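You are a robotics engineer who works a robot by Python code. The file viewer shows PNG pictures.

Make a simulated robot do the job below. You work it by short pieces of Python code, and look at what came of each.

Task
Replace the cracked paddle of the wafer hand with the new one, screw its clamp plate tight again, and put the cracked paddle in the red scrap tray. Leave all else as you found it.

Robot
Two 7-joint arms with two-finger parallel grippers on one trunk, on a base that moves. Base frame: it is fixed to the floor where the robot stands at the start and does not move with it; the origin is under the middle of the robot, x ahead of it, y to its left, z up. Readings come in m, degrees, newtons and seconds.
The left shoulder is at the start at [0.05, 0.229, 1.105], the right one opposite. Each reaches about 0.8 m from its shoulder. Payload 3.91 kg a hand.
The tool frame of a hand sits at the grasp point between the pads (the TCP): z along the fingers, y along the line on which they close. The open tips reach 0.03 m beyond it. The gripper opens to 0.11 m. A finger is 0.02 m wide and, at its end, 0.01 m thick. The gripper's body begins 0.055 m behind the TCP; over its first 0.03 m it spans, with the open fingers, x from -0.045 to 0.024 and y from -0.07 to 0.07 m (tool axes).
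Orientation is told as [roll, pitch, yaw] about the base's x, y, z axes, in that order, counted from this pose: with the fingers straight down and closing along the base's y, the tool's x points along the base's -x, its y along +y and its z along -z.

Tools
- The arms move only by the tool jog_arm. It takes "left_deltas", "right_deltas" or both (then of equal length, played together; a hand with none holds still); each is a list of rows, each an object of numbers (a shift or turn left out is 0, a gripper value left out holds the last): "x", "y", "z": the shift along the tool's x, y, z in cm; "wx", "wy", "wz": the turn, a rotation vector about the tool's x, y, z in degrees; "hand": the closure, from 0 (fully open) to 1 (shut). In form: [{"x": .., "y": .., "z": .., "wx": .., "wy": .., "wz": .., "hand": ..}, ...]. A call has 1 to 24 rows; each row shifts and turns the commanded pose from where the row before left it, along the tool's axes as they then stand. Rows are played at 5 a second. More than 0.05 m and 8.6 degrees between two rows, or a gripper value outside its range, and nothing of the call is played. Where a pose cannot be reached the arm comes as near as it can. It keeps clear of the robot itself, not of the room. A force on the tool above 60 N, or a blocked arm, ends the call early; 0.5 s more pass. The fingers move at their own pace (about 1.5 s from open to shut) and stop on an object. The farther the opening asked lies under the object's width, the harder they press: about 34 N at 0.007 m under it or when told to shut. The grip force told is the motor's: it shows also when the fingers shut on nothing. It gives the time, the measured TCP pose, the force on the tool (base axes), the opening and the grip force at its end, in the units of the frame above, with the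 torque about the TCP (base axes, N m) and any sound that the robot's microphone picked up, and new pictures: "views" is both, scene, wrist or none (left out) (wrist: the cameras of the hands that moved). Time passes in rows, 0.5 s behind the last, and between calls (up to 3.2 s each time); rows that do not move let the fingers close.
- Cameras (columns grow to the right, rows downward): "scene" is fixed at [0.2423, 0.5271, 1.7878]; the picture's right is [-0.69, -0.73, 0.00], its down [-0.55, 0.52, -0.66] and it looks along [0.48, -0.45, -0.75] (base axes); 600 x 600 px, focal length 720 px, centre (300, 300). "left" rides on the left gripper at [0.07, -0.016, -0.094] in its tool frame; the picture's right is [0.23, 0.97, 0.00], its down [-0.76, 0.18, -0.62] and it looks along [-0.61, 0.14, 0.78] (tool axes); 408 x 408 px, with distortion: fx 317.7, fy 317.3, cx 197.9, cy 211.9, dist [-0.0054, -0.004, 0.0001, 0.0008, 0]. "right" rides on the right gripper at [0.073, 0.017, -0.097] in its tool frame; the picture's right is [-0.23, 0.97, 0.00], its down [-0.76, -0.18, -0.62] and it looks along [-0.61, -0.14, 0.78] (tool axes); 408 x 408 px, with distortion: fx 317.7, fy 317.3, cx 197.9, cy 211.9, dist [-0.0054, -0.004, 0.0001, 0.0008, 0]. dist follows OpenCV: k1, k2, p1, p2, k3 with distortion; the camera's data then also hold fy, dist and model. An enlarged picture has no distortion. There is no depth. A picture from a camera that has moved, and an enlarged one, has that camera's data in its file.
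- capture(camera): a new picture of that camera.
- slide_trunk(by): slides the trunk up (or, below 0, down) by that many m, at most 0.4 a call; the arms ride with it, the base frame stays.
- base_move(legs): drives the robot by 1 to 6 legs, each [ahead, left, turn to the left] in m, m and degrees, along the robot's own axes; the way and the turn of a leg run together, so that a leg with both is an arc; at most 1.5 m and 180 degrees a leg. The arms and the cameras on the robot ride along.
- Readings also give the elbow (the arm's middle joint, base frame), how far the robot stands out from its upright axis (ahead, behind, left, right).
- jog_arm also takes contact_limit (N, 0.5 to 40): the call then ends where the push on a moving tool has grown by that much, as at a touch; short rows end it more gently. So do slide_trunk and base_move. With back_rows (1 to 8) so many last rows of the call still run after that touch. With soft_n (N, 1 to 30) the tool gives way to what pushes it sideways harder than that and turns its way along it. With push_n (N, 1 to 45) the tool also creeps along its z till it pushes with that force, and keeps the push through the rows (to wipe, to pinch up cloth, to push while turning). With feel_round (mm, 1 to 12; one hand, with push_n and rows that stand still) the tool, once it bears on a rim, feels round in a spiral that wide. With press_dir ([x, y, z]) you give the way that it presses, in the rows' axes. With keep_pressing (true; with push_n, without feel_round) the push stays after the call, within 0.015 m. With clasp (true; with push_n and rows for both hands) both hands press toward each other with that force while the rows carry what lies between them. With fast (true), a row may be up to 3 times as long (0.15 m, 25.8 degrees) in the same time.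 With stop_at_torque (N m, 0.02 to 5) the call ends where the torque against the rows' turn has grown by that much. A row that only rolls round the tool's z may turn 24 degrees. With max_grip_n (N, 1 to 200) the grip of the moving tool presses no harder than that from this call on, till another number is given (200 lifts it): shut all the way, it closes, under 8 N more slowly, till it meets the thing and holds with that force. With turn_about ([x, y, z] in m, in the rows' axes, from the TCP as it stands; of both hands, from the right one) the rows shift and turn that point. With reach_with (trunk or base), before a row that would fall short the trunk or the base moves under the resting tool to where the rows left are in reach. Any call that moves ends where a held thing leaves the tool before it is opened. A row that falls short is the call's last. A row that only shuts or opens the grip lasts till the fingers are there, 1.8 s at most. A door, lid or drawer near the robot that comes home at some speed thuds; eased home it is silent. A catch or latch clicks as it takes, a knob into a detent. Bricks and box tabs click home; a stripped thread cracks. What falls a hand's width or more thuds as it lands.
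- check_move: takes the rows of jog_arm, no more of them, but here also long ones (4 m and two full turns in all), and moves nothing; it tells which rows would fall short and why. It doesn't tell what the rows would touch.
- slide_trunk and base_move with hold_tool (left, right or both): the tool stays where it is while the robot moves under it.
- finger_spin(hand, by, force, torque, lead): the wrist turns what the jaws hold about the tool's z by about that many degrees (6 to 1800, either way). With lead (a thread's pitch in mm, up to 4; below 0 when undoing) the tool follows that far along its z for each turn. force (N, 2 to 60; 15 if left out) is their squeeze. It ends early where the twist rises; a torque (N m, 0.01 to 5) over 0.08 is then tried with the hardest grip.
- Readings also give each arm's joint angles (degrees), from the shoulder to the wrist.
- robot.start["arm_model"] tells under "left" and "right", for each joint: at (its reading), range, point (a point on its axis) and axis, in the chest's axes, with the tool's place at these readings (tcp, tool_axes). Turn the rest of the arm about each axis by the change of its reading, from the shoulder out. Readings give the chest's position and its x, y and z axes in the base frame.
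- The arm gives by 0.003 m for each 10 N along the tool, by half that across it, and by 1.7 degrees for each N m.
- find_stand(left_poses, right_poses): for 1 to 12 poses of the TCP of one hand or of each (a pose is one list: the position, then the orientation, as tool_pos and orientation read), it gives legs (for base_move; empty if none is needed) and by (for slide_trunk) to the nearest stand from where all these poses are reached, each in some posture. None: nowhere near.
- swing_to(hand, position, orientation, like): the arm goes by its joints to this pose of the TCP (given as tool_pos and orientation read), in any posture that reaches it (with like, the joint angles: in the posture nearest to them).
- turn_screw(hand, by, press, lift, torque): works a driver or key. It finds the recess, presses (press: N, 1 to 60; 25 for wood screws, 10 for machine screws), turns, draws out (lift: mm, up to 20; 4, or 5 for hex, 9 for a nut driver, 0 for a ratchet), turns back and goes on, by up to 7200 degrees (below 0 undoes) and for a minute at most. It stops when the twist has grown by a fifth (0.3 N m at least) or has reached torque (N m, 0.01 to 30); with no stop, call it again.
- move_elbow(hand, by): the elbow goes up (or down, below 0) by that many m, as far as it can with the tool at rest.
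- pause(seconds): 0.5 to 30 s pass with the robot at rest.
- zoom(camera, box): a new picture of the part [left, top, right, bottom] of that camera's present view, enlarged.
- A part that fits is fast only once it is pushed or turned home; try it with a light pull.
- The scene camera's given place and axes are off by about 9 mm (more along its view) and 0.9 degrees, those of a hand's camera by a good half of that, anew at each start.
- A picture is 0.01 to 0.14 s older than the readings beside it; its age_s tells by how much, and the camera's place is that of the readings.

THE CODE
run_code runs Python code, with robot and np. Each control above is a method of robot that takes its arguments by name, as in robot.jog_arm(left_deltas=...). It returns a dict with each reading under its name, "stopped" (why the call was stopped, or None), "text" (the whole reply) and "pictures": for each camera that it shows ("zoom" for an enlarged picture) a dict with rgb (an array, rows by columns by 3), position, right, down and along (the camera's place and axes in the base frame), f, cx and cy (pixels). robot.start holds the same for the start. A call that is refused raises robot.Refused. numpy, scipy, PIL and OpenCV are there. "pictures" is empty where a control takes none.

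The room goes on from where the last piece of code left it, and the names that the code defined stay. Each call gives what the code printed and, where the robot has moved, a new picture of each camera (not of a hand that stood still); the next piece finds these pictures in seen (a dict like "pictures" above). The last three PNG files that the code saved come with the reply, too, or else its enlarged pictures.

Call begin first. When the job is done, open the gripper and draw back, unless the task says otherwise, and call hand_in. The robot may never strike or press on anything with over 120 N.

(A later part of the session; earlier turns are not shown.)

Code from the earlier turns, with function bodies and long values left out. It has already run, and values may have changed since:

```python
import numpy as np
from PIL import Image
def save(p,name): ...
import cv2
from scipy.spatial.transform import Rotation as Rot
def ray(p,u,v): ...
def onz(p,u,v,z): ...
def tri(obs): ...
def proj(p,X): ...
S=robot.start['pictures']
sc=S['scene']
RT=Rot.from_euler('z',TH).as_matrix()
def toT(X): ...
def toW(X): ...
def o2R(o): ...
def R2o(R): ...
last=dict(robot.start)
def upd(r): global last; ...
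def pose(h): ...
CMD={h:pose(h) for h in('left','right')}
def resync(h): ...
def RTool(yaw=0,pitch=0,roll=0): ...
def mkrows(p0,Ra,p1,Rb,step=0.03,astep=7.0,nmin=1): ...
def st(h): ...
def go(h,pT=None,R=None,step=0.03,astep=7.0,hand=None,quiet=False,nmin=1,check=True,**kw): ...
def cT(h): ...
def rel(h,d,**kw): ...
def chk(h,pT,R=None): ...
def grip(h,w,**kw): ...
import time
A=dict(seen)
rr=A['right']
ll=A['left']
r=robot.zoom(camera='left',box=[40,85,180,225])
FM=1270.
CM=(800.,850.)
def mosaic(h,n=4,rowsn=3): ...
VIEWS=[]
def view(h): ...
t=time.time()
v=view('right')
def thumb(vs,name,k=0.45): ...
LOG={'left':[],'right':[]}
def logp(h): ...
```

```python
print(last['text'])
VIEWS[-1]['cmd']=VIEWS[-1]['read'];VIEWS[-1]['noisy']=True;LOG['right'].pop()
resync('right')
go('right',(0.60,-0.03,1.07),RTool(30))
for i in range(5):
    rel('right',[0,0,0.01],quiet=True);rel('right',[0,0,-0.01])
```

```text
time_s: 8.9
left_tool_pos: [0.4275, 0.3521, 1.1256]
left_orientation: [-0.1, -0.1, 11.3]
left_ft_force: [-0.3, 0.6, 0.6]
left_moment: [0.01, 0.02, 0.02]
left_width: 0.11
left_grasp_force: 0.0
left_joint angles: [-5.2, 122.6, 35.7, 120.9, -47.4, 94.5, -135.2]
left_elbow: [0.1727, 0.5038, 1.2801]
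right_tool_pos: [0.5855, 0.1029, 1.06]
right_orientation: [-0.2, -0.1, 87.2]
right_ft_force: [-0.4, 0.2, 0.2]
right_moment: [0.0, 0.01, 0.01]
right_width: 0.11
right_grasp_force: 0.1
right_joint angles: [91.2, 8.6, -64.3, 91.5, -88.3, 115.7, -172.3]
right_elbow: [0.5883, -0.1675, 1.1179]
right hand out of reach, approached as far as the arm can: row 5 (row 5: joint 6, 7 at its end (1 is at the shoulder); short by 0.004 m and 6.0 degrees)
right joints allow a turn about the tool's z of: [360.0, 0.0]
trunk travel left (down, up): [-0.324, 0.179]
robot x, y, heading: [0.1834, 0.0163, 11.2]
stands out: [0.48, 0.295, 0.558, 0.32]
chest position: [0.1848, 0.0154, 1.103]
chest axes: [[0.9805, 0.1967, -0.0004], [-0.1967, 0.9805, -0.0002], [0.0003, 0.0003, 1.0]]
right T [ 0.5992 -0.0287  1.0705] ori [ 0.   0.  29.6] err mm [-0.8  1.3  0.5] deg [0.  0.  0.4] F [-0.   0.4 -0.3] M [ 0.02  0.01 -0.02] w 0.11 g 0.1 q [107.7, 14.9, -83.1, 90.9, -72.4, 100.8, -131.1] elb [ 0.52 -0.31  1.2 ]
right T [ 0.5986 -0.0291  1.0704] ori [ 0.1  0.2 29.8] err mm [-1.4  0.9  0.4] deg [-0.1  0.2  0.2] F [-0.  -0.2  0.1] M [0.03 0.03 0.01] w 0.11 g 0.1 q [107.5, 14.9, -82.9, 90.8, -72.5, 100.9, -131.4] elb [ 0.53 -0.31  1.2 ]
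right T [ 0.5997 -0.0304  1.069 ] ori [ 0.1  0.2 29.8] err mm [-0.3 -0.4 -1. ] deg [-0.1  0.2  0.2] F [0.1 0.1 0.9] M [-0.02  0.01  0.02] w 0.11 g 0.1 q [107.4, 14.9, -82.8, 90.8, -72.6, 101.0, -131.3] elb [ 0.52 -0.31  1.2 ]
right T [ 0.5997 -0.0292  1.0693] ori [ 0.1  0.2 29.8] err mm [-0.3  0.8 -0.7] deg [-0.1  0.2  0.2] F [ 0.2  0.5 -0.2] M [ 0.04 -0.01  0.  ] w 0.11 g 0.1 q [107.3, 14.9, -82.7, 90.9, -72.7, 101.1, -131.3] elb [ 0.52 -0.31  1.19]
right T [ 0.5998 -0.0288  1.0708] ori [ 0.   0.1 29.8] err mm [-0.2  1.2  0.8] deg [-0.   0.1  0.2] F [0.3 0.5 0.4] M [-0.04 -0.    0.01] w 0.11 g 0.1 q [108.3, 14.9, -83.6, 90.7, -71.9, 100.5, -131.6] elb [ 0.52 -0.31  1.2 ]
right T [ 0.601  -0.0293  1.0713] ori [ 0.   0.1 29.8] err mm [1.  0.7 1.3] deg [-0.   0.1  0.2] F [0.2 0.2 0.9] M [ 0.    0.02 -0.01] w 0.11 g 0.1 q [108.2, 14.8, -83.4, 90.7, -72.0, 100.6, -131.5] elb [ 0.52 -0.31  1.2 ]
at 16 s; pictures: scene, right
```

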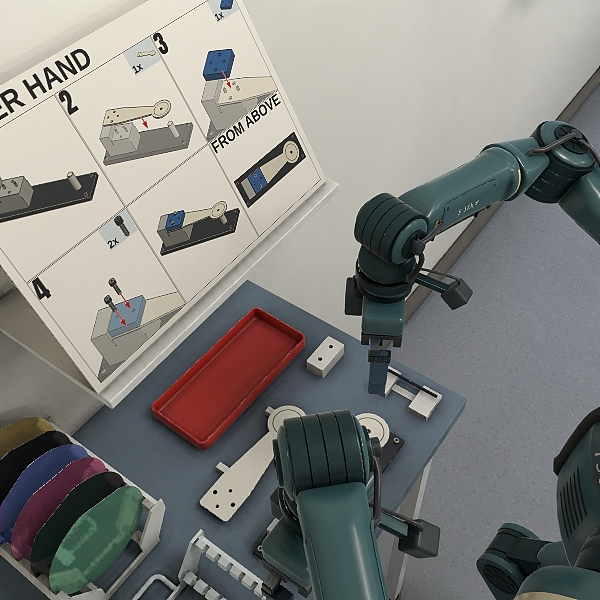

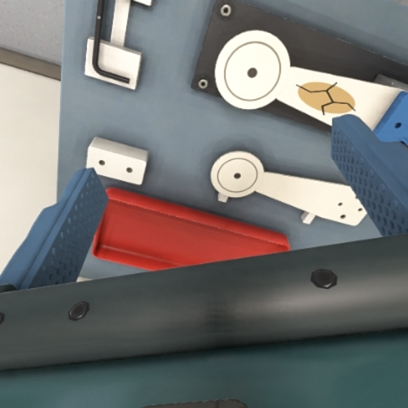

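```python
def FK(h,r=None):
    r=r or last;m=robot.start['arm_model'][h]
    q=np.radians(np.array(r[h+'_joint angles'])-np.array(m['at']))
    p=np.array(m['tcp']);R=np.array(m['tool_axes']).T
    for i in range(6,-1,-1):
        a=np.array(m['axis'][i]);a=a/np.linalg.norm(a);Q=Rot.from_rotvec(a*q[i]).as_matrix();c=np.array(m['point'][i])
        p=c+Q@(p-c);R=Q@R
    C=np.array(r['chest axes']).T
    return np.array(r['chest position'])+C@p,C@R
def view(h):
    W,p=mosaic(h)
    v=dict(h=h,img=W,cmd=(CMD[h][0].copy(),CMD[h][1].copy()),read=pose(h),fk=FK(h),cam={k:p[k] for k in('position','right','down','along')})
    VIEWS.append(v);return v
n0=len(VIEWS)
for p,R in [((0.60,-0.05,1.07),RTool(-45)),((0.60,-0.06,1.08),RTool(-90)),((0.60,-0.03,1.09),RTool(-150)),((0.60,-0.03,1.10),RTool(0,25))]:
    go('right',p,R);logp('right');view('right');print('fk-cmd',toT(FK('right')[0]-CMD['right'][0])*1000)
thumb(VIEWS[n0:],'a.png')
```

```text
right T [ 0.5992 -0.0492  1.0695] ori [ -0.1   0.  -45.3] err mm [-0.8  0.8 -0.5] deg [0.1 0.  0.3] F [-0.2 -0.1 -1. ] M [ 0.01 -0.03  0.02] w 0.11 g 0.2 q [113.6, 18.7, -90.4, 93.5, -67.1, 95.7, -59.0] elb [ 0.51 -0.34  1.22]
fk-cmd [-0.9876  1.0725 -0.6887]
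right T [ 0.5988 -0.0584  1.081 ] ori [ -0.1  -0.1 -90.5] err mm [-1.2  1.6  1. ] deg [ 0.1 -0.1  0.5] F [ 0.3 -0.2  0.9] M [-0.03 -0.   -0.02] w 0.11 g 0.1 q [118.9, 20.0, -95.5, 93.6, -62.5, 93.0, -16.7] elb [ 0.49 -0.34  1.25]
fk-cmd [-0.5577  0.8822 -1.1343]
right T [ 0.5998 -0.0292  1.0902] ori [  -0.1   -0.2 -150.1] err mm [-0.2  0.8  0.2] deg [ 0.1 -0.2  0.1] F [-0.4  0.2 -0.4] M [-0.01 -0.01 -0.02] w 0.11 g 0.2 q [125.9, 13.6, -102.9, 88.5, -54.9, 88.1, 40.2] elb [ 0.49 -0.31  1.28]
fk-cmd [0.1879 1.0646 0.0462]
right T [ 0.6001 -0.0288  1.0999] ori [-0.1 25.3 -0. ] err mm [ 0.1  1.2 -0.1] deg [ 0.1  0.3 -0. ] F [ 0.7 -1.3 -0.4] M [-0.01 -0.04 -0.03] w 0.11 g 0.1 q [112.7, 8.4, -93.7, 68.5, -45.7, 109.4, -113.8] elb [ 0.52 -0.28  1.22]
fk-cmd [ 0.5797  1.2837 -1.141 ]
at 28 s; pictures: scene, right, a.png
```

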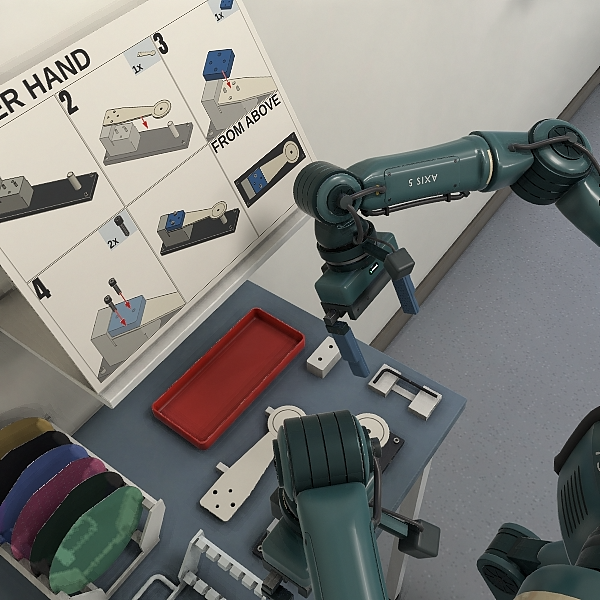

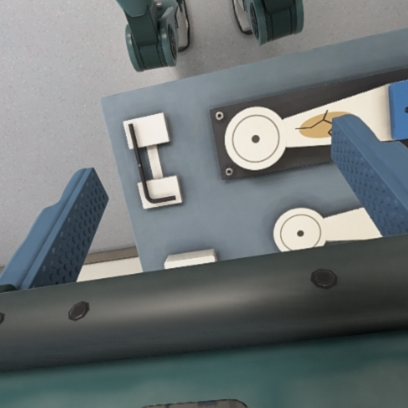

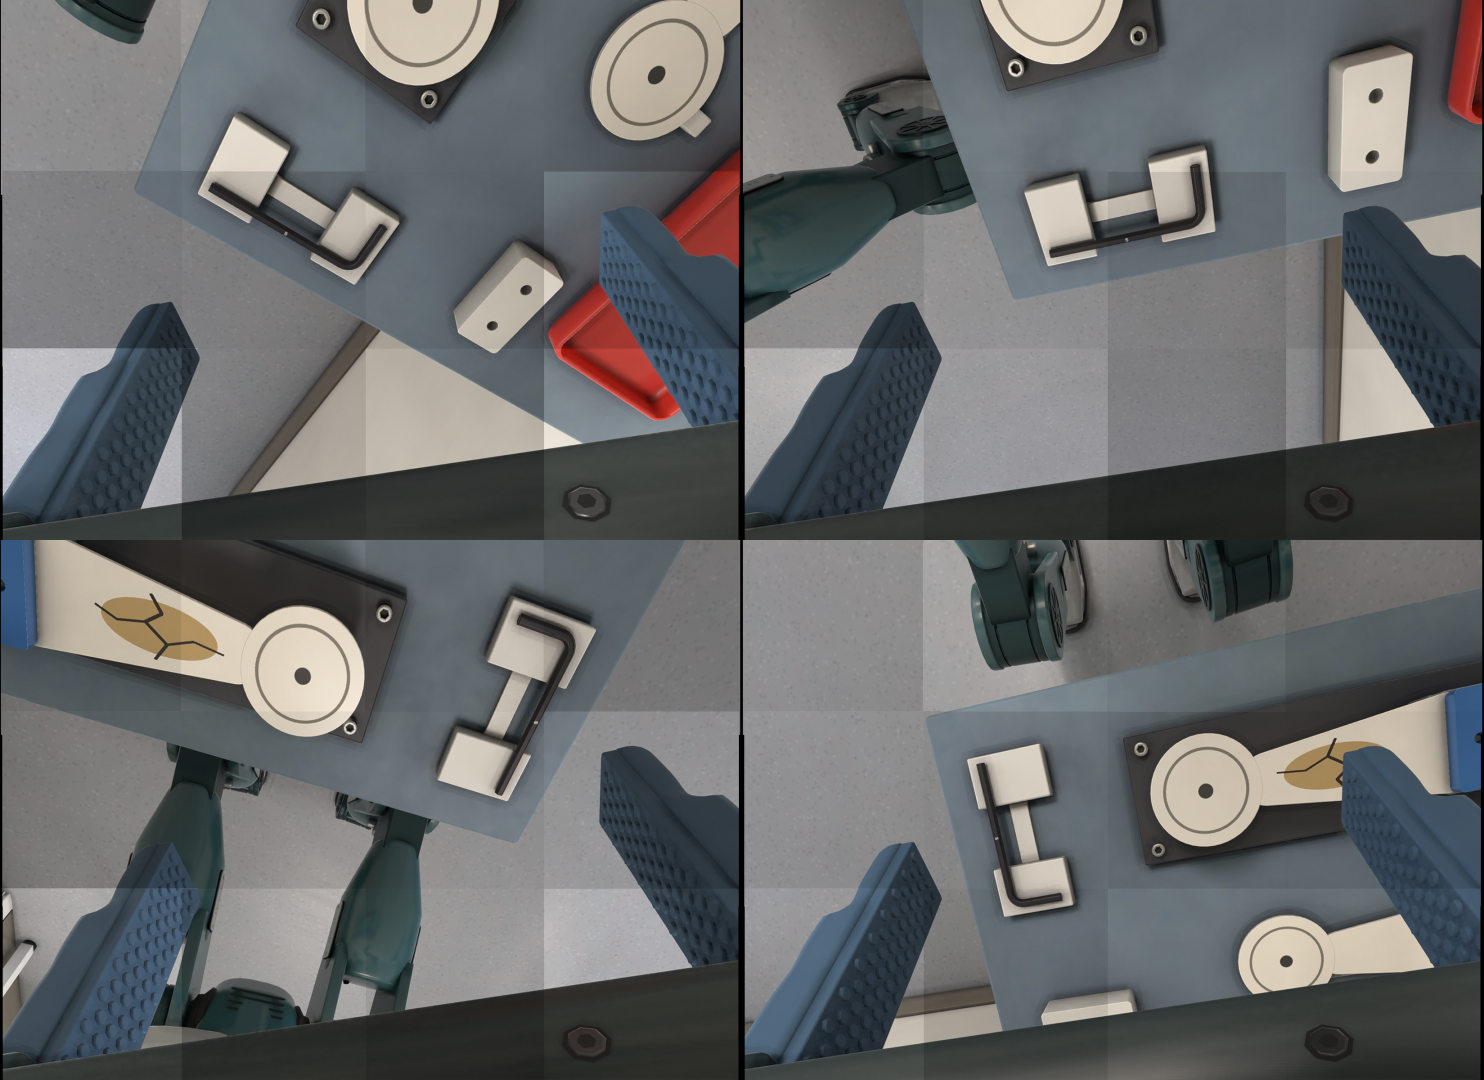

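```python
go('right',(0.50,-0.27,1.12),RTool(0))
n0=len(VIEWS)
for p,R in [((0.54,0.10,1.12),RTool(0,-15)),((0.60,0.11,1.05),RTool(0)),((0.60,0.0,1.09),RTool(10)),((0.61,0.07,1.06),RTool(50))]:
    go('left',p,R);logp('left');view('left');print('fk-cmd',toT(FK('left')[0]-CMD['left'][0])*1000)
thumb(VIEWS[n0:],'a.png')
```

```text
right T [ 0.4989 -0.2691  1.1183] ori [ 0.2  0.2 -0.1] err mm [-1.1  0.9 -1.7] deg [-0.2  0.2  0.1] F [ 0.5  0.3 -0.2] M [-0.01 -0.01  0.04] w 0.11 g 0.0 q [126.6, 61.7, -88.4, 120.6, -56.3, 109.1, -115.1] elb [ 0.36 -0.52  1.2 ]
left T [0.5393 0.1004 1.1197] ori [ -0.2 -15.    0.2] err mm [-0.7  0.4 -0.3] deg [ 0.1 -0.  -0.2] F [ 0.3 -0.6  0.2] M [-0.03  0.01  0.01] w 0.11 g 0.0 q [-27.9, 144.3, 62.7, 119.6, -55.4, 76.4, -109.3] elb [0.37 0.37 1.33]
fk-cmd [ 0.4935  0.5424 -1.2511]
left T [0.5994 0.1108 1.0511] ori [0.1 0.1 0.1] err mm [-0.6  0.8  1.1] deg [-0.1  0.1 -0.1] F [ 0.2  0.4 -0.1] M [ 0.02 -0.    0.  ] w 0.11 g 0.0 q [-46.4, 147.2, 60.8, 105.2, -55.8, 80.0, -120.0] elb [0.44 0.36 1.28]
fk-cmd [ 0.7855  1.1902 -0.5228]
FELL SHORT? time_s: 34.0
left_tool_pos: [0.5711, 0.2023, 1.0617]
left_orientation: [-0.3, -0.2, 14.5]
left_ft_force: [0.6, -0.2, -0.1]
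left_moment: [0.0, 0.01, 0.02]
left_width: 0.11
left_grasp_force: 0.0
left_joint angles: [-66.1, 146.6, 88.1, 102.9, -68.1, 96.1, -106.4]
left_elbow: [0.401, 0.4457, 1.21]
left hand out of reach, approached as far as the arm can: row 2 (row 2: joint 1, 2 at its end (1 is at the shoulder); short by 0.028 m and 2.0 degrees)
right_tool_pos: [0.5424, -0.1639, 1.1183]
right_orientation: [0.0, 0.4, 11.5]
right_ft_force: [0.2, -0.4, -0.8]
right_moment: [0.0, 0.0, -0.03]
right_wid
left T [0.6    0.0844 1.0617] ori [-0.3 -0.2  3. ] err mm [ -0.   84.4 -28.3] deg [ 0.3 -0.2  7. ] F [ 0.5 -0.3 -0.1] M [0.   0.01 0.02] w 0.11 g 0.0 q [-66.1, 146.6, 88.1, 102.9, -68.1, 96.1, -106.4] elb [0.48 0.36 1.21]
fk-cmd [ -1.5601  84.5912 -28.0511]
FELL SHORT? time_s: 35.7
left_tool_pos: [0.5752, 0.2733, 1.0305]
left_orientation: [-0.3, 0.1, 54.4]
left_ft_force: [0.3, 0.5, 0.7]
left_moment: [-0.04, -0.01, 0.0]
left_width: 0.11
left_grasp_force: 0.2
left_joint angles: [-55.7, 138.4, 68.0, 104.9, -65.2, 85.6, -79.4]
left_elbow: [0.3548, 0.4772, 1.234]
right_tool_pos: [0.5427, -0.1639, 1.1182]
right_orientation: [0.0, 0.4, 11.5]
right_ft_force: [-0.2, -0.7, 0.6]
right_moment: [0.0, -0.03, -0.03]
right_width: 0.11
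right_grasp_force: 0.2
right_joint angles: [126.5, 61.6, -88.5, 120.6, -56.4, 109.1, -115.0]
right_elbow: [0.4604, -0.4322, 1.2009]
left join
left T [0.6181 0.1531 1.0305] ori [-0.3  0.1 42.9] err mm [  8.1  83.1 -29.5] deg [0.3 0.1 7.1] F [0.4 0.4 0.7] M [-0.04 -0.    0.  ] w 0.11 g 0.2 q [-55.7, 138.4, 68.0, 104.9, -65.2, 85.6, -79.4] elb [0.44 0.4  1.23]
fk-cmd [  6.1632  82.3071 -28.1966]
at 36 s; pictures: scene, right, left, a.png
```

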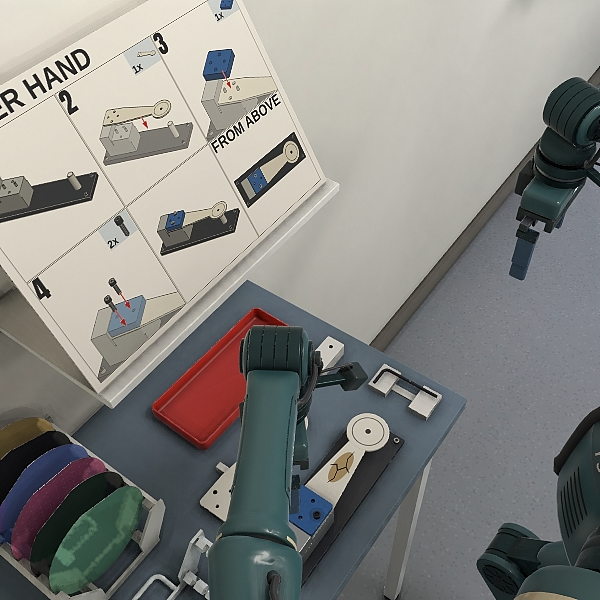

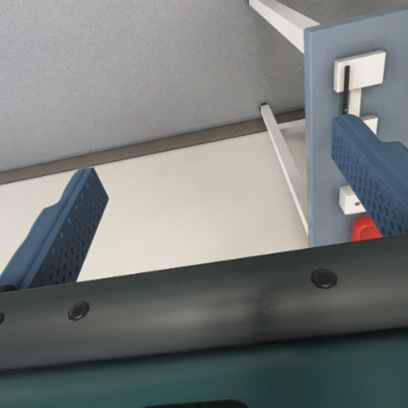

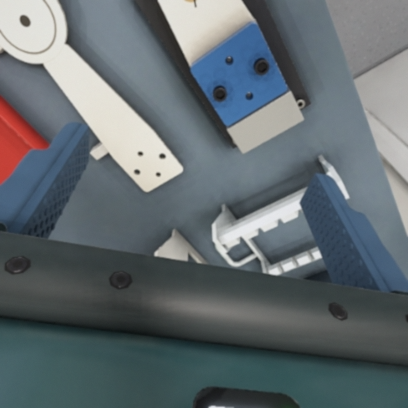

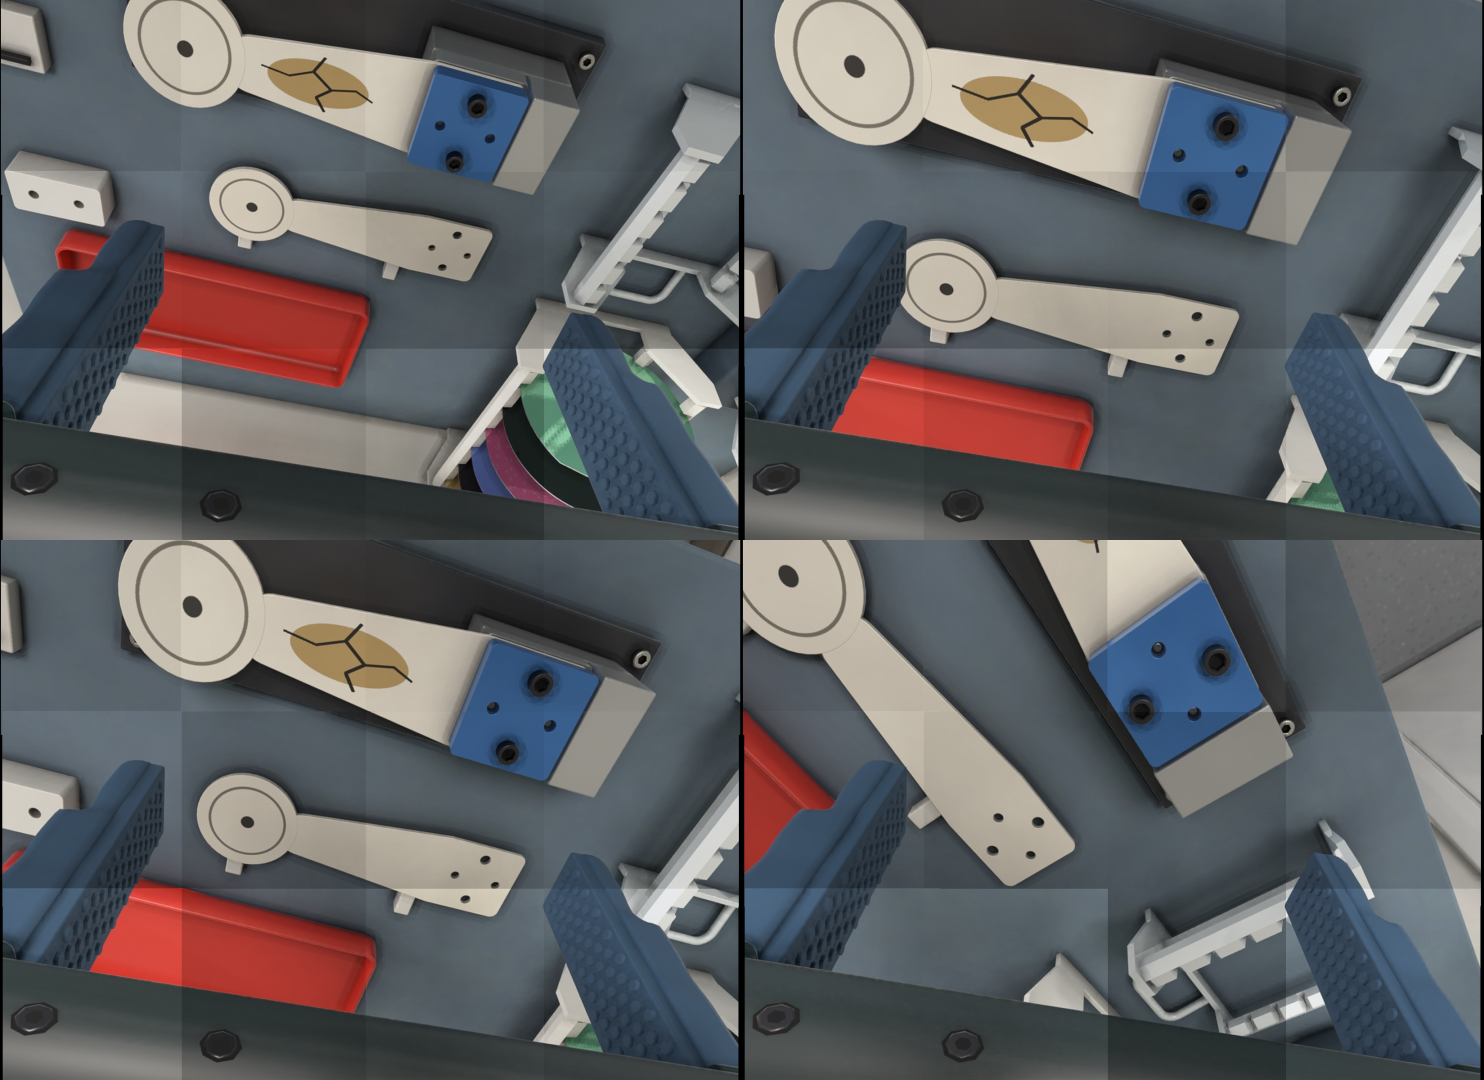

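```python
for v in VIEWS[-2:]: v['cmd']=v['read'];v['noisy']=True
LOG['left']=LOG['left'][:-2]
resync('left')
class Halt(Exception):pass
def go(h,pT=None,R=None,step=0.03,astep=7.0,hand=None,quiet=False,nmin=1,check=True,**kw):
    p0,Ra=CMD[h];p1=p0.copy() if pT is None else toW(pT);Rb=Ra if R is None else R
    rows=mkrows(p0,Ra,p1,Rb,step,astep,nmin)
    if check and (np.linalg.norm(p1-p0)>0.02 or len(rows)>1):
        c=robot.check_move(**{h+'_deltas':rows if len(rows)<=24 else mkrows(p0,Ra,p1,Rb,nmin=24,step=1,astep=90)})
        global lastc;lastc=c
        if 'short' in c['text'].replace('no row falls short','').replace('no row would fall short',''): raise Halt(c['text'])
    if hand is not None:
        for r_ in rows:r_['hand']=hand
    for i in range(0,len(rows),24):
        r=upd(robot.jog_arm(**{h+'_deltas':rows[i:i+24]},**kw))
        if r['stopped']:
            print('STOPPED',r['stopped']);resync(h);st(h)
            if 'contact_limit' not in kw: raise Halt('stopped')
            return r
        if 'out of reach' in r['text']:
            resync(h);st(h);raise Halt([l for l in r['text'].split('\n') if 'out of reach' in l])
    CMD[h]=(p1,Rb)
    if np.linalg.norm(pose(h)[0]-p1)>0.005: print('LARGE ERROR')
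    if not quiet: st(h)
    return r
c=chk('left',(0.60,0.16,1.12));print({k:v for k,v in c.items() if k!='text'})
c=chk('left',(0.60,-0.1,1.12));print({k:v for k,v in c.items() if k!='text'})
```

```text
every row is in reach
{'stopped': None, 'every row is in reach': '', 'pictures': {}}
left hand would fall short: row 1, 2, 3 (row 1: joint 1, 2 at its end (1 is at the shoulder); short by 0.021 m and 0.0 degrees; another posture of the arm reaches the last pose; with reach_with the robot looks for a place from which the rows are in reach)
{'stopped': None, 'left hand would fall short': 'row 1, 2, 3 (row 1: joint 1, 2 at its end (1 is at the shoulder); short by 0.021 m and 0.0 degrees; another posture of the arm reaches the last pose; with reach_with the robot looks for a place from which the rows are in reach)', 'pictures': {}}
at 36 s; pictures: scene
```

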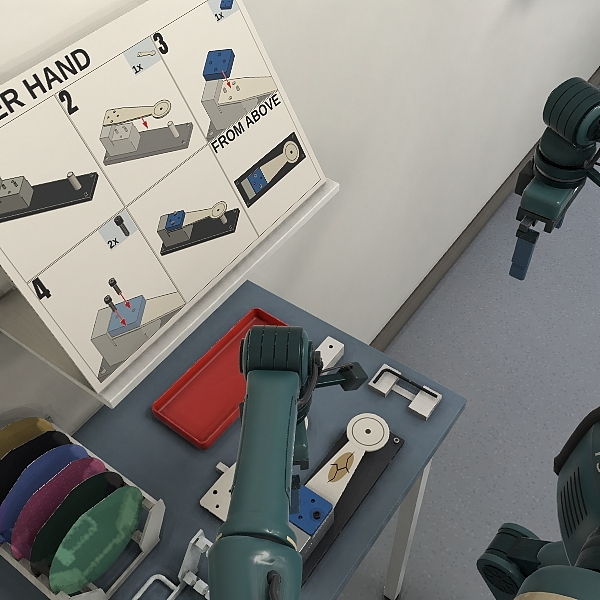

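```python
from scipy.optimize import least_squares
def FKq(h,q):
    return FK(h,{**last,h+'_joint angles':q})
def IK(h,pT,R,q0,w=0.002):
    m=robot.start['arm_model'][h];lo,hi=np.array(m['range']).T
    def f(q):
        p,Q=FKq(h,q);return np.r_[(p-toW(pT))*100,Rot.from_matrix(R.T@Q).as_rotvec()*30,(q-q0)*w]
    s=least_squares(f,np.clip(q0,lo+1,hi-1),bounds=(lo,hi));return np.round(s.x,1),float(np.linalg.norm(s.fun[:6]))
go('left',(0.60,0.16,1.12))
go('left',(0.54,0.20,1.17),RTool(45))
r=upd(robot.base_move(legs=[[0,-0.12,0]]));print(r['text'])
resync('left');resync('right');st('left');st('right')
print(IK('left',cT('left'),CMD['left'][1],np.array([120,40,-90,105,-60,100,-70.])))
```

```text
left T [0.5992 0.1603 1.1203] ori [-0.3  0.1 42.7] err mm [-0.8  0.3  0.3] deg [-0.   0.   0.2] F [0.5 1.  0.7] M [-0.01  0.    0.01] w 0.11 g 0.1 q [-47.0, 138.5, 72.2, 100.4, -57.0, 96.1, -81.4] elb [0.42 0.39 1.27]
left T [0.5387 0.2009 1.1707] ori [ 0.2 -0.1 45.1] err mm [-1.3  0.9  0.7] deg [-0.2 -0.1 -0.1] F [-0.3  0.1  0.1] M [ 0.    0.01 -0.01] w 0.11 g 0.1 q [-37.9, 129.9, 74.8, 106.2, -51.3, 105.4, -77.8] elb [0.37 0.43 1.27]
time_s: 39.9
left_tool_pos: [0.5139, 0.1854, 1.1705]
left_orientation: [0.0, 0.0, 56.5]
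left_ft_force: [-1.1, -0.1, -0.3]
left_moment: [0.02, -0.03, 0.0]
left_width: 0.11
left_grasp_force: 0.1
left_joint angles: [-37.9, 130.1, 74.8, 105.9, -51.2, 105.5, -77.9]
left_elbow: [0.3015, 0.3775, 1.2707]
right_tool_pos: [0.5641, -0.2827, 1.1186]
right_orientation: [0.0, 0.4, 11.4]
right_ft_force: [-0.3, 0.5, 0.0]
right_moment: [-0.01, 0.01, 0.01]
right_width: 0.11
right_grasp_force: 0.0
right_joint angles: [126.5, 61.6, -88.5, 120.7, -56.4, 109.0, -115.0]
right_elbow: [0.4819, -0.5499, 1.2044]
trunk travel left (down, up): [-0.324, 0.179]
robot x, y, heading: [0.2077, -0.1026, 11.2]
stands out: [0.413, 0.295, 0.522, 0.553]
chest position: [0.2092, -0.1037, 1.1043]
chest axes: [[0.9808, 0.1951, 0.0], [-0.1951, 0.9808, -0.0002], [0.0, 0.0002, 1.0]]
left T [0.5405 0.0792 1.1705] ori [ 0.  0. 45.] err mm [0. 0. 0.] deg [0. 0. 0.] F [-1.1  0.1 -0.3] M [ 0.01 -0.03  0.  ] w 0.11 g 0.1 q [-37.9, 130.1, 74.8, 105.9, -51.2, 105.5, -77.9] elb [0.37 0.31 1.27]
right T [ 0.4964 -0.3895  1.1186] ori [ 0.   0.4 -0.1] err mm [0. 0. 0.] deg [0. 0. 0.] F [-0.2  0.5  0. ] M [-0.01  0.01  0.01] w 0.11 g 0.0 q [126.5, 61.6, -88.5, 120.7, -56.4, 109.0, -115.0] elb [ 0.36 -0.63  1.2 ]
(array([127.9,  51.2, -87.3, 106.2, -56.2, 112.8, -72.2]), 0.00014916582617726997)
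at 40 s; pictures: scene, right, left
```

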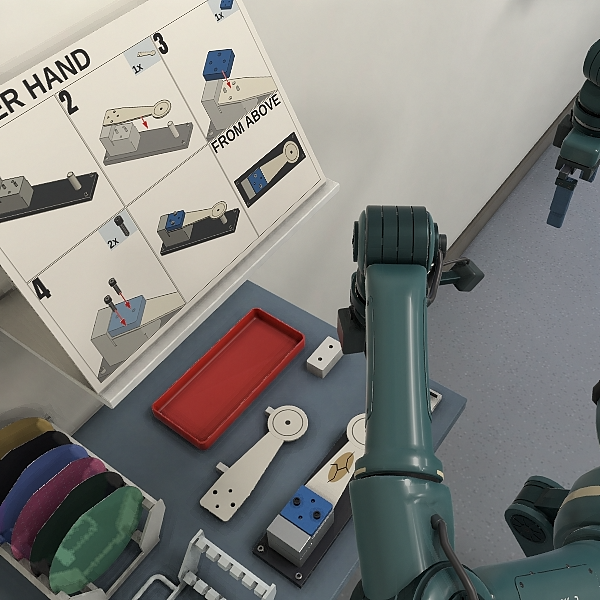

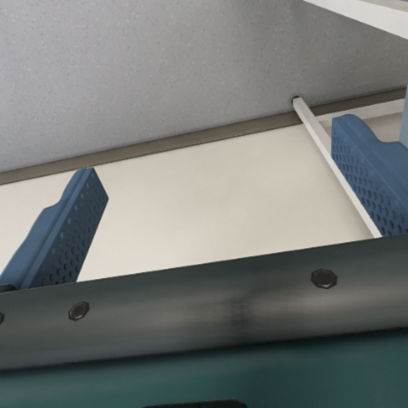

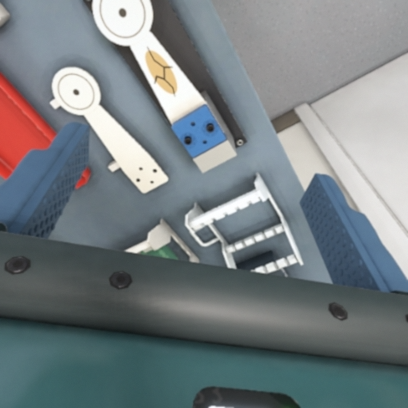

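```python
qa=np.array(last['left_joint angles']);qb,_=IK('left',(0.52,0.10,1.17),RTool(45),np.array([140,55,-100,110,-50,105,-75.]));print(qb)
for s in np.linspace(0,1,9):
    p,R=FKq('left',qa+(qb-qa)*s);print(round(s,2),toT(p),np.round(R2o(RT.T@R)))
```

```text
[ 140.7   55.6 -100.9  110.   -51.8  109.2  -76.6]
0.0 [0.5404 0.0782 1.1722] [ 0. -0. 45.]
0.12 [0.5227 0.1626 1.1912] [-4. -1. 60.]
0.25 [0.4973 0.2244 1.1853] [-9.  5. 70.]
0.38 [0.4851 0.2509 1.1604] [-13.  15.  73.]
0.5 [0.493  0.2402 1.136 ] [-16.  22.  68.]
0.62 [0.5106 0.2018 1.1273] [-17.  25.  58.]
0.75 [0.5231 0.1531 1.1347] [-15.  21.  49.]
0.88 [0.5251 0.1138 1.1501] [-8. 13. 44.]
1.0 [0.5198 0.0999 1.1698] [ 0. -0. 45.]
at 40 s; pictures: none, as the robot has not moved
```

```python
r=upd(robot.swing_to(hand='left',position=[float(x) for x in toW((0.52,0.10,1.17))],orientation=[0,0,56.5],like=[float(x) for x in qb]));print(r['text'])
resync('left');st('left')
```

```text
time_s: 46.6
left_tool_pos: [0.4895, 0.2009, 1.1706]
left_orientation: [0.1, 0.1, 56.4]
left_ft_force: [0.4, -0.2, 0.5]
left_moment: [0.01, -0.02, 0.03]
left_width: 0.11
left_grasp_force: 0.0
left_joint angles: [136.6, 55.7, -95.9, 109.6, -52.8, 111.1, -75.1]
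left_elbow: [0.2953, 0.3959, 1.2399]
right_tool_pos: [0.5651, -0.2826, 1.1194]
right_orientation: [0.0, 0.4, 11.4]
right_ft_force: [-0.7, 0.3, 0.9]
right_moment: [0.02, 0.0, -0.02]
right_width: 0.11
right_grasp_force: 0.0
right_joint angles: [126.9, 61.6, -89.0, 120.6, -56.3, 108.9, -115.1]
right_elbow: [0.4793, -0.5527, 1.2063]
trunk travel left (down, up): [-0.324, 0.179]
robot x, y, heading: [0.2077, -0.1029, 11.1]
stands out: [0.393, 0.295, 0.538, 0.553]
chest position: [0.2092, -0.1042, 1.1041]
chest axes: [[0.9808, 0.1951, 0.0001], [-0.1951, 0.9808, 0.0001], [-0.0001, -0.0001, 1.0]]
left T [0.5197 0.0993 1.1706] ori [ 0.1  0.1 44.9] err mm [0. 0. 0.] deg [0. 0. 0.] F [ 0.4 -0.3  0.5] M [ 0.01 -0.02  0.03] w 0.11 g 0.0 q [136.6, 55.7, -95.9, 109.6, -52.8, 111.1, -75.1] elb [0.37 0.33 1.24]
at 47 s; pictures: scene, left
```

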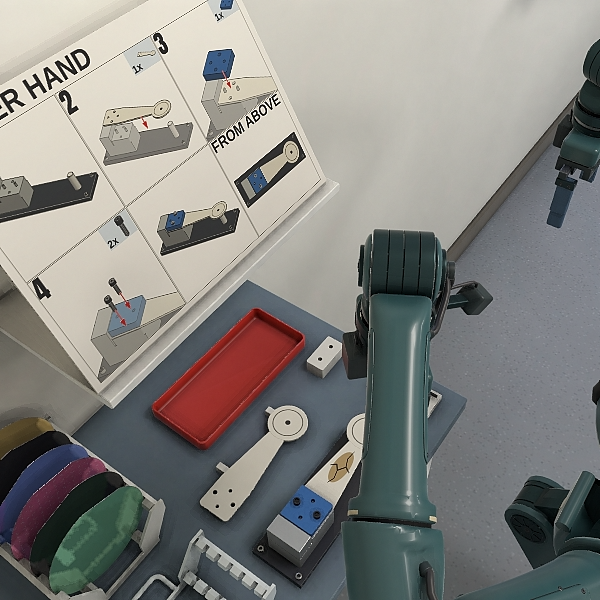

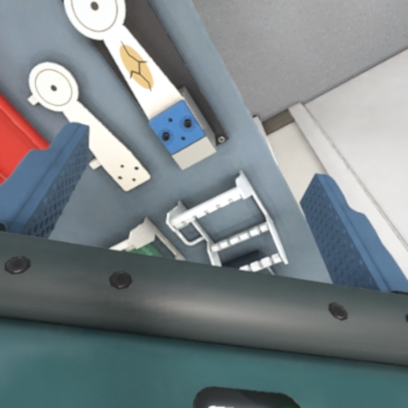

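```python
r=upd(robot.base_move(legs=[[0,0.11,0]]))
r=upd(robot.slide_trunk(by=0.05));print(r['robot x, y, heading'],r['chest position'])
resync('left');resync('right');st('left');st('right')
n0=len(VIEWS)
for p,R in [((0.60,0.02,1.10),RTool(0)),((0.61,0.07,1.06),RTool(50)),((0.61,0.10,1.04),RTool(90)),((0.59,0.10,1.07),RTool(150))]:
    go('left',p,R);logp('left');view('left');print('fk-cmd',toT(FK('left')[0]-CMD['left'][0])*1000)
thumb(VIEWS[n0:],'a.png')
```

```text
[0.1884, 0.0047, 11.1] [0.1876, 0.0051, 1.1507]
left T [0.5208 0.2106 1.2206] ori [ 0.1  0.1 44.9] err mm [0. 0. 0.] deg [0. 0. 0.] F [-0.3  0.5  0.9] M [-0.01  0.02 -0.04] w 0.11 g 0.0 q [136.8, 55.5, -95.7, 109.3, -52.7, 111.3, -75.2] elb [0.37 0.44 1.29]
right T [ 0.499  -0.2799  1.1695] ori [ 0.   0.4 -0.1] err mm [0. 0. 0.] deg [0. 0. 0.] F [ 0.1  0.2 -0.5] M [ 0.02 -0.02  0.  ] w 0.11 g 0.0 q [127.2, 61.5, -89.1, 120.3, -56.1, 109.0, -115.2] elb [ 0.36 -0.52  1.25]
left T [0.599  0.0194 1.1002] ori [ 0.1 -0.2  0.1] err mm [-1.  -0.6  0.2] deg [-0.1 -0.2 -0.1] F [-1.2 -0.2  0.1] M [ 0.01 -0.02 -0.02] w 0.11 g 0.0 q [114.9, 23.8, -95.4, 98.8, -67.0, 91.4, -105.5] elb [0.5  0.3  1.27]
fk-cmd [ 1.129  -1.199   0.9138]
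left T [0.6099 0.0686 1.0598] ori [-0.2  0.  50. ] err mm [-0.1 -1.4 -0.2] deg [ 0.2 -0.  -0. ] F [-0.7 -0.3 -0.2] M [-0.03  0.03  0.01] w 0.11 g 0.1 q [116.7, 31.6, -105.1, 104.1, -68.4, 84.3, -61.3] elb [0.48 0.34 1.27]
fk-cmd [ 0.6493 -0.8936 -0.9091]
left T [0.6104 0.0993 1.0393] ori [ 0.   0.  90.2] err mm [ 0.4 -0.7 -0.7] deg [ 0.   0.  -0.2] F [ 0.5 -0.4  0.4] M [0.   0.02 0.02] w 0.11 g 0.0 q [118.8, 35.9, -111.2, 107.2, -68.9, 80.4, -24.4] elb [0.47 0.36 1.27]
fk-cmd [ 0.4881 -0.4894 -0.2047]
left T [0.5905 0.0984 1.0698] ori [ -0.2   0.1 150.3] err mm [ 0.5 -1.6 -0.2] deg [ 0.2  0.1 -0.3] F [ 0.2  0.2 -1.2] M [ 0.02  0.03 -0.04] w 0.11 g 0.0 q [128.6, 35.1, -116.6, 110.1, -61.6, 78.3, 35.1] elb [0.45 0.36 1.31]
fk-cmd [ 0.3809 -1.1087 -1.4546]
at 58 s; pictures: scene, right, left, a.png
```

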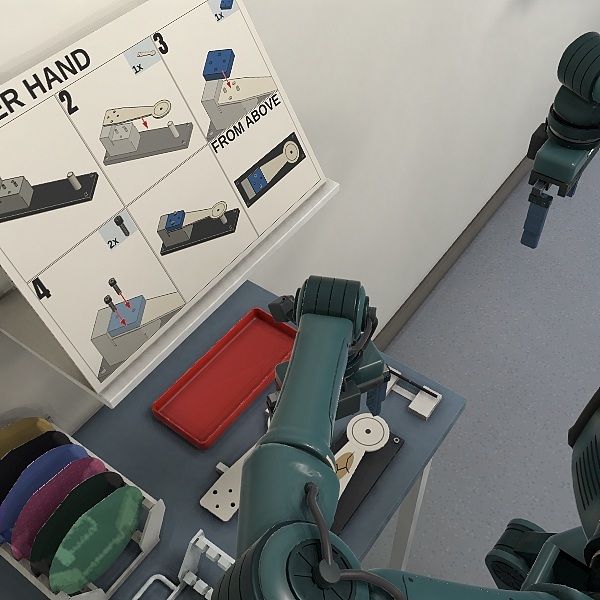

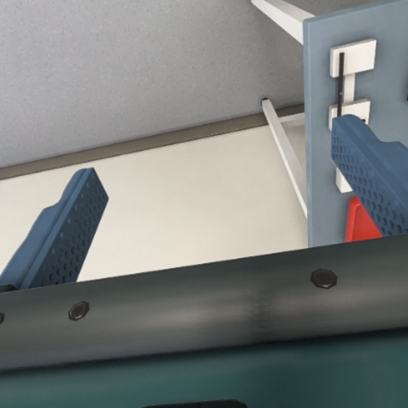

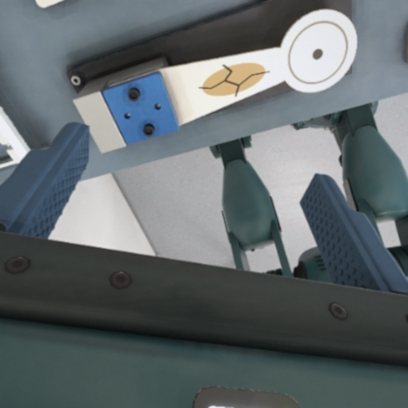

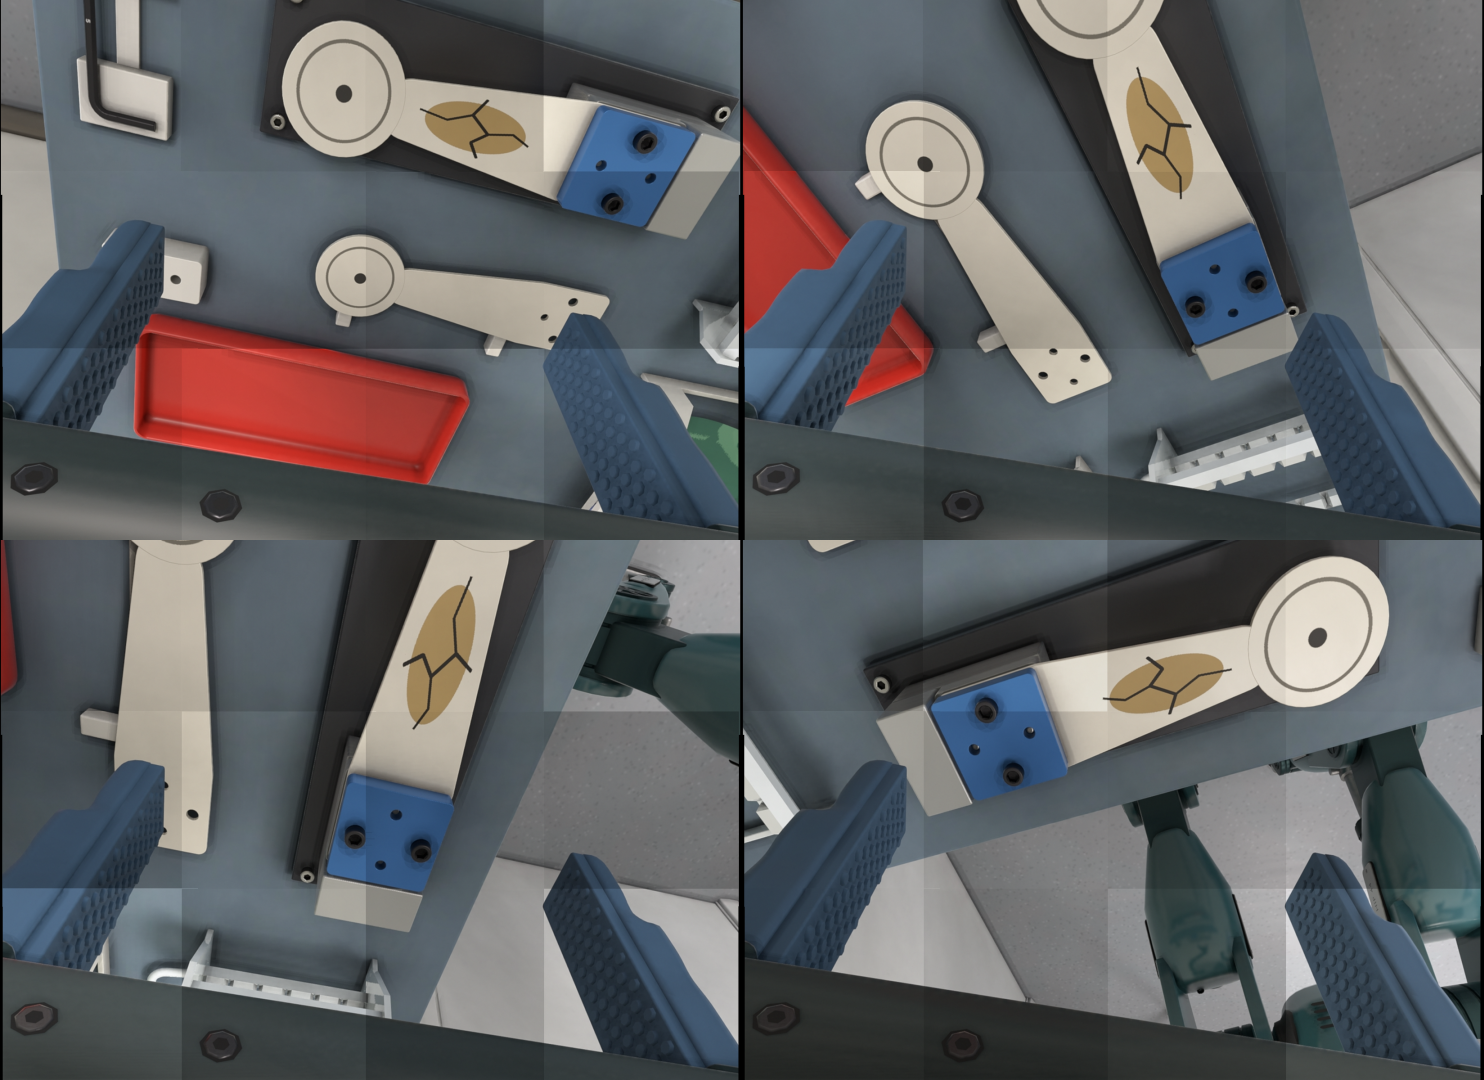

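```python
n0=len(VIEWS)
for p,R in [((0.60,0.03,1.10),RTool(210)),((0.60,0.02,1.10),RTool(265))]:
    go('left',p,R);logp('left');view('left');print('fk-cmd',toT(FK('left')[0]-CMD['left'][0])*1000)
go('left',(0.60,0.0,1.10),RTool(150))
for p,R in [((0.62,-0.05,1.06),RTool(80)),((0.59,-0.07,1.04),RTool(0))]:
    go('left',p,R);logp('left');view('left');print('fk-cmd',toT(FK('left')[0]-CMD['left'][0])*1000)
thumb(VIEWS[n0:],'a.png')
```

```text
left T [0.6004 0.0286 1.0989] ori [   0.     0.4 -149.7] err mm [ 0.4 -1.4 -1.1] deg [ 0.   0.4 -0.3] F [-1.1  0.   0.4] M [-0.01  0.02  0.01] w 0.11 g 0.0 q [135.5, 19.2, -121.2, 99.8, -48.9, 74.1, 93.0] elb [0.45 0.28 1.36]
fk-cmd [ 1.0663 -1.0289 -1.3675]
left T [0.6004 0.0198 1.0991] ori [  0.4   0.  -94.8] err mm [ 0.4 -0.2 -0.9] deg [-0.4  0.  -0.2] F [0.3 0.3 0.3] M [ 0.01 -0.02  0.  ] w 0.11 g 0.0 q [142.9, 12.4, -130.9, 99.2, -38.3, 67.1, 141.4] elb [0.43 0.25 1.39]
fk-cmd [-1.0462 -0.3712 -1.1122]
left T [ 0.5995 -0.0002  1.098 ] ori [  0.1   0.2 150.2] err mm [-0.5 -0.2 -2. ] deg [-0.1  0.2 -0.2] F [-0.1  0.2  0.1] M [ 0.02 -0.01 -0.01] w 0.11 g 0.1 q [125.9, 18.4, -108.9, 96.8, -57.0, 81.1, 40.6] elb [0.48 0.28 1.33]
left T [ 0.621  -0.0516  1.0582] ori [-0.2  0.2 80.1] err mm [ 1.  -1.6 -1.8] deg [ 0.2  0.2 -0.1] F [-0.5 -0.1 -0.2] M [-0.01  0.01 -0.01] w 0.11 g 0.1 q [113.5, 10.5, -102.1, 88.0, -66.5, 83.6, -25.8] elb [0.52 0.23 1.27]
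fk-cmd [-0.014  -0.3241 -1.876 ]
left T [ 0.5901 -0.0708  1.04  ] ori [-0.3  0.1  0.3] err mm [ 0.1 -0.8  0. ] deg [ 0.3  0.1 -0.3] F [-0.2  0.5  0.5] M [-0.   -0.01  0.01] w 0.11 g 0.1 q [106.2, 9.2, -94.9, 92.7, -74.1, 86.8, -97.1] elb [0.54 0.23 1.24]
fk-cmd [ 0.9996 -1.6425 -1.0589]
at 72 s; pictures: scene, left, a.png
```

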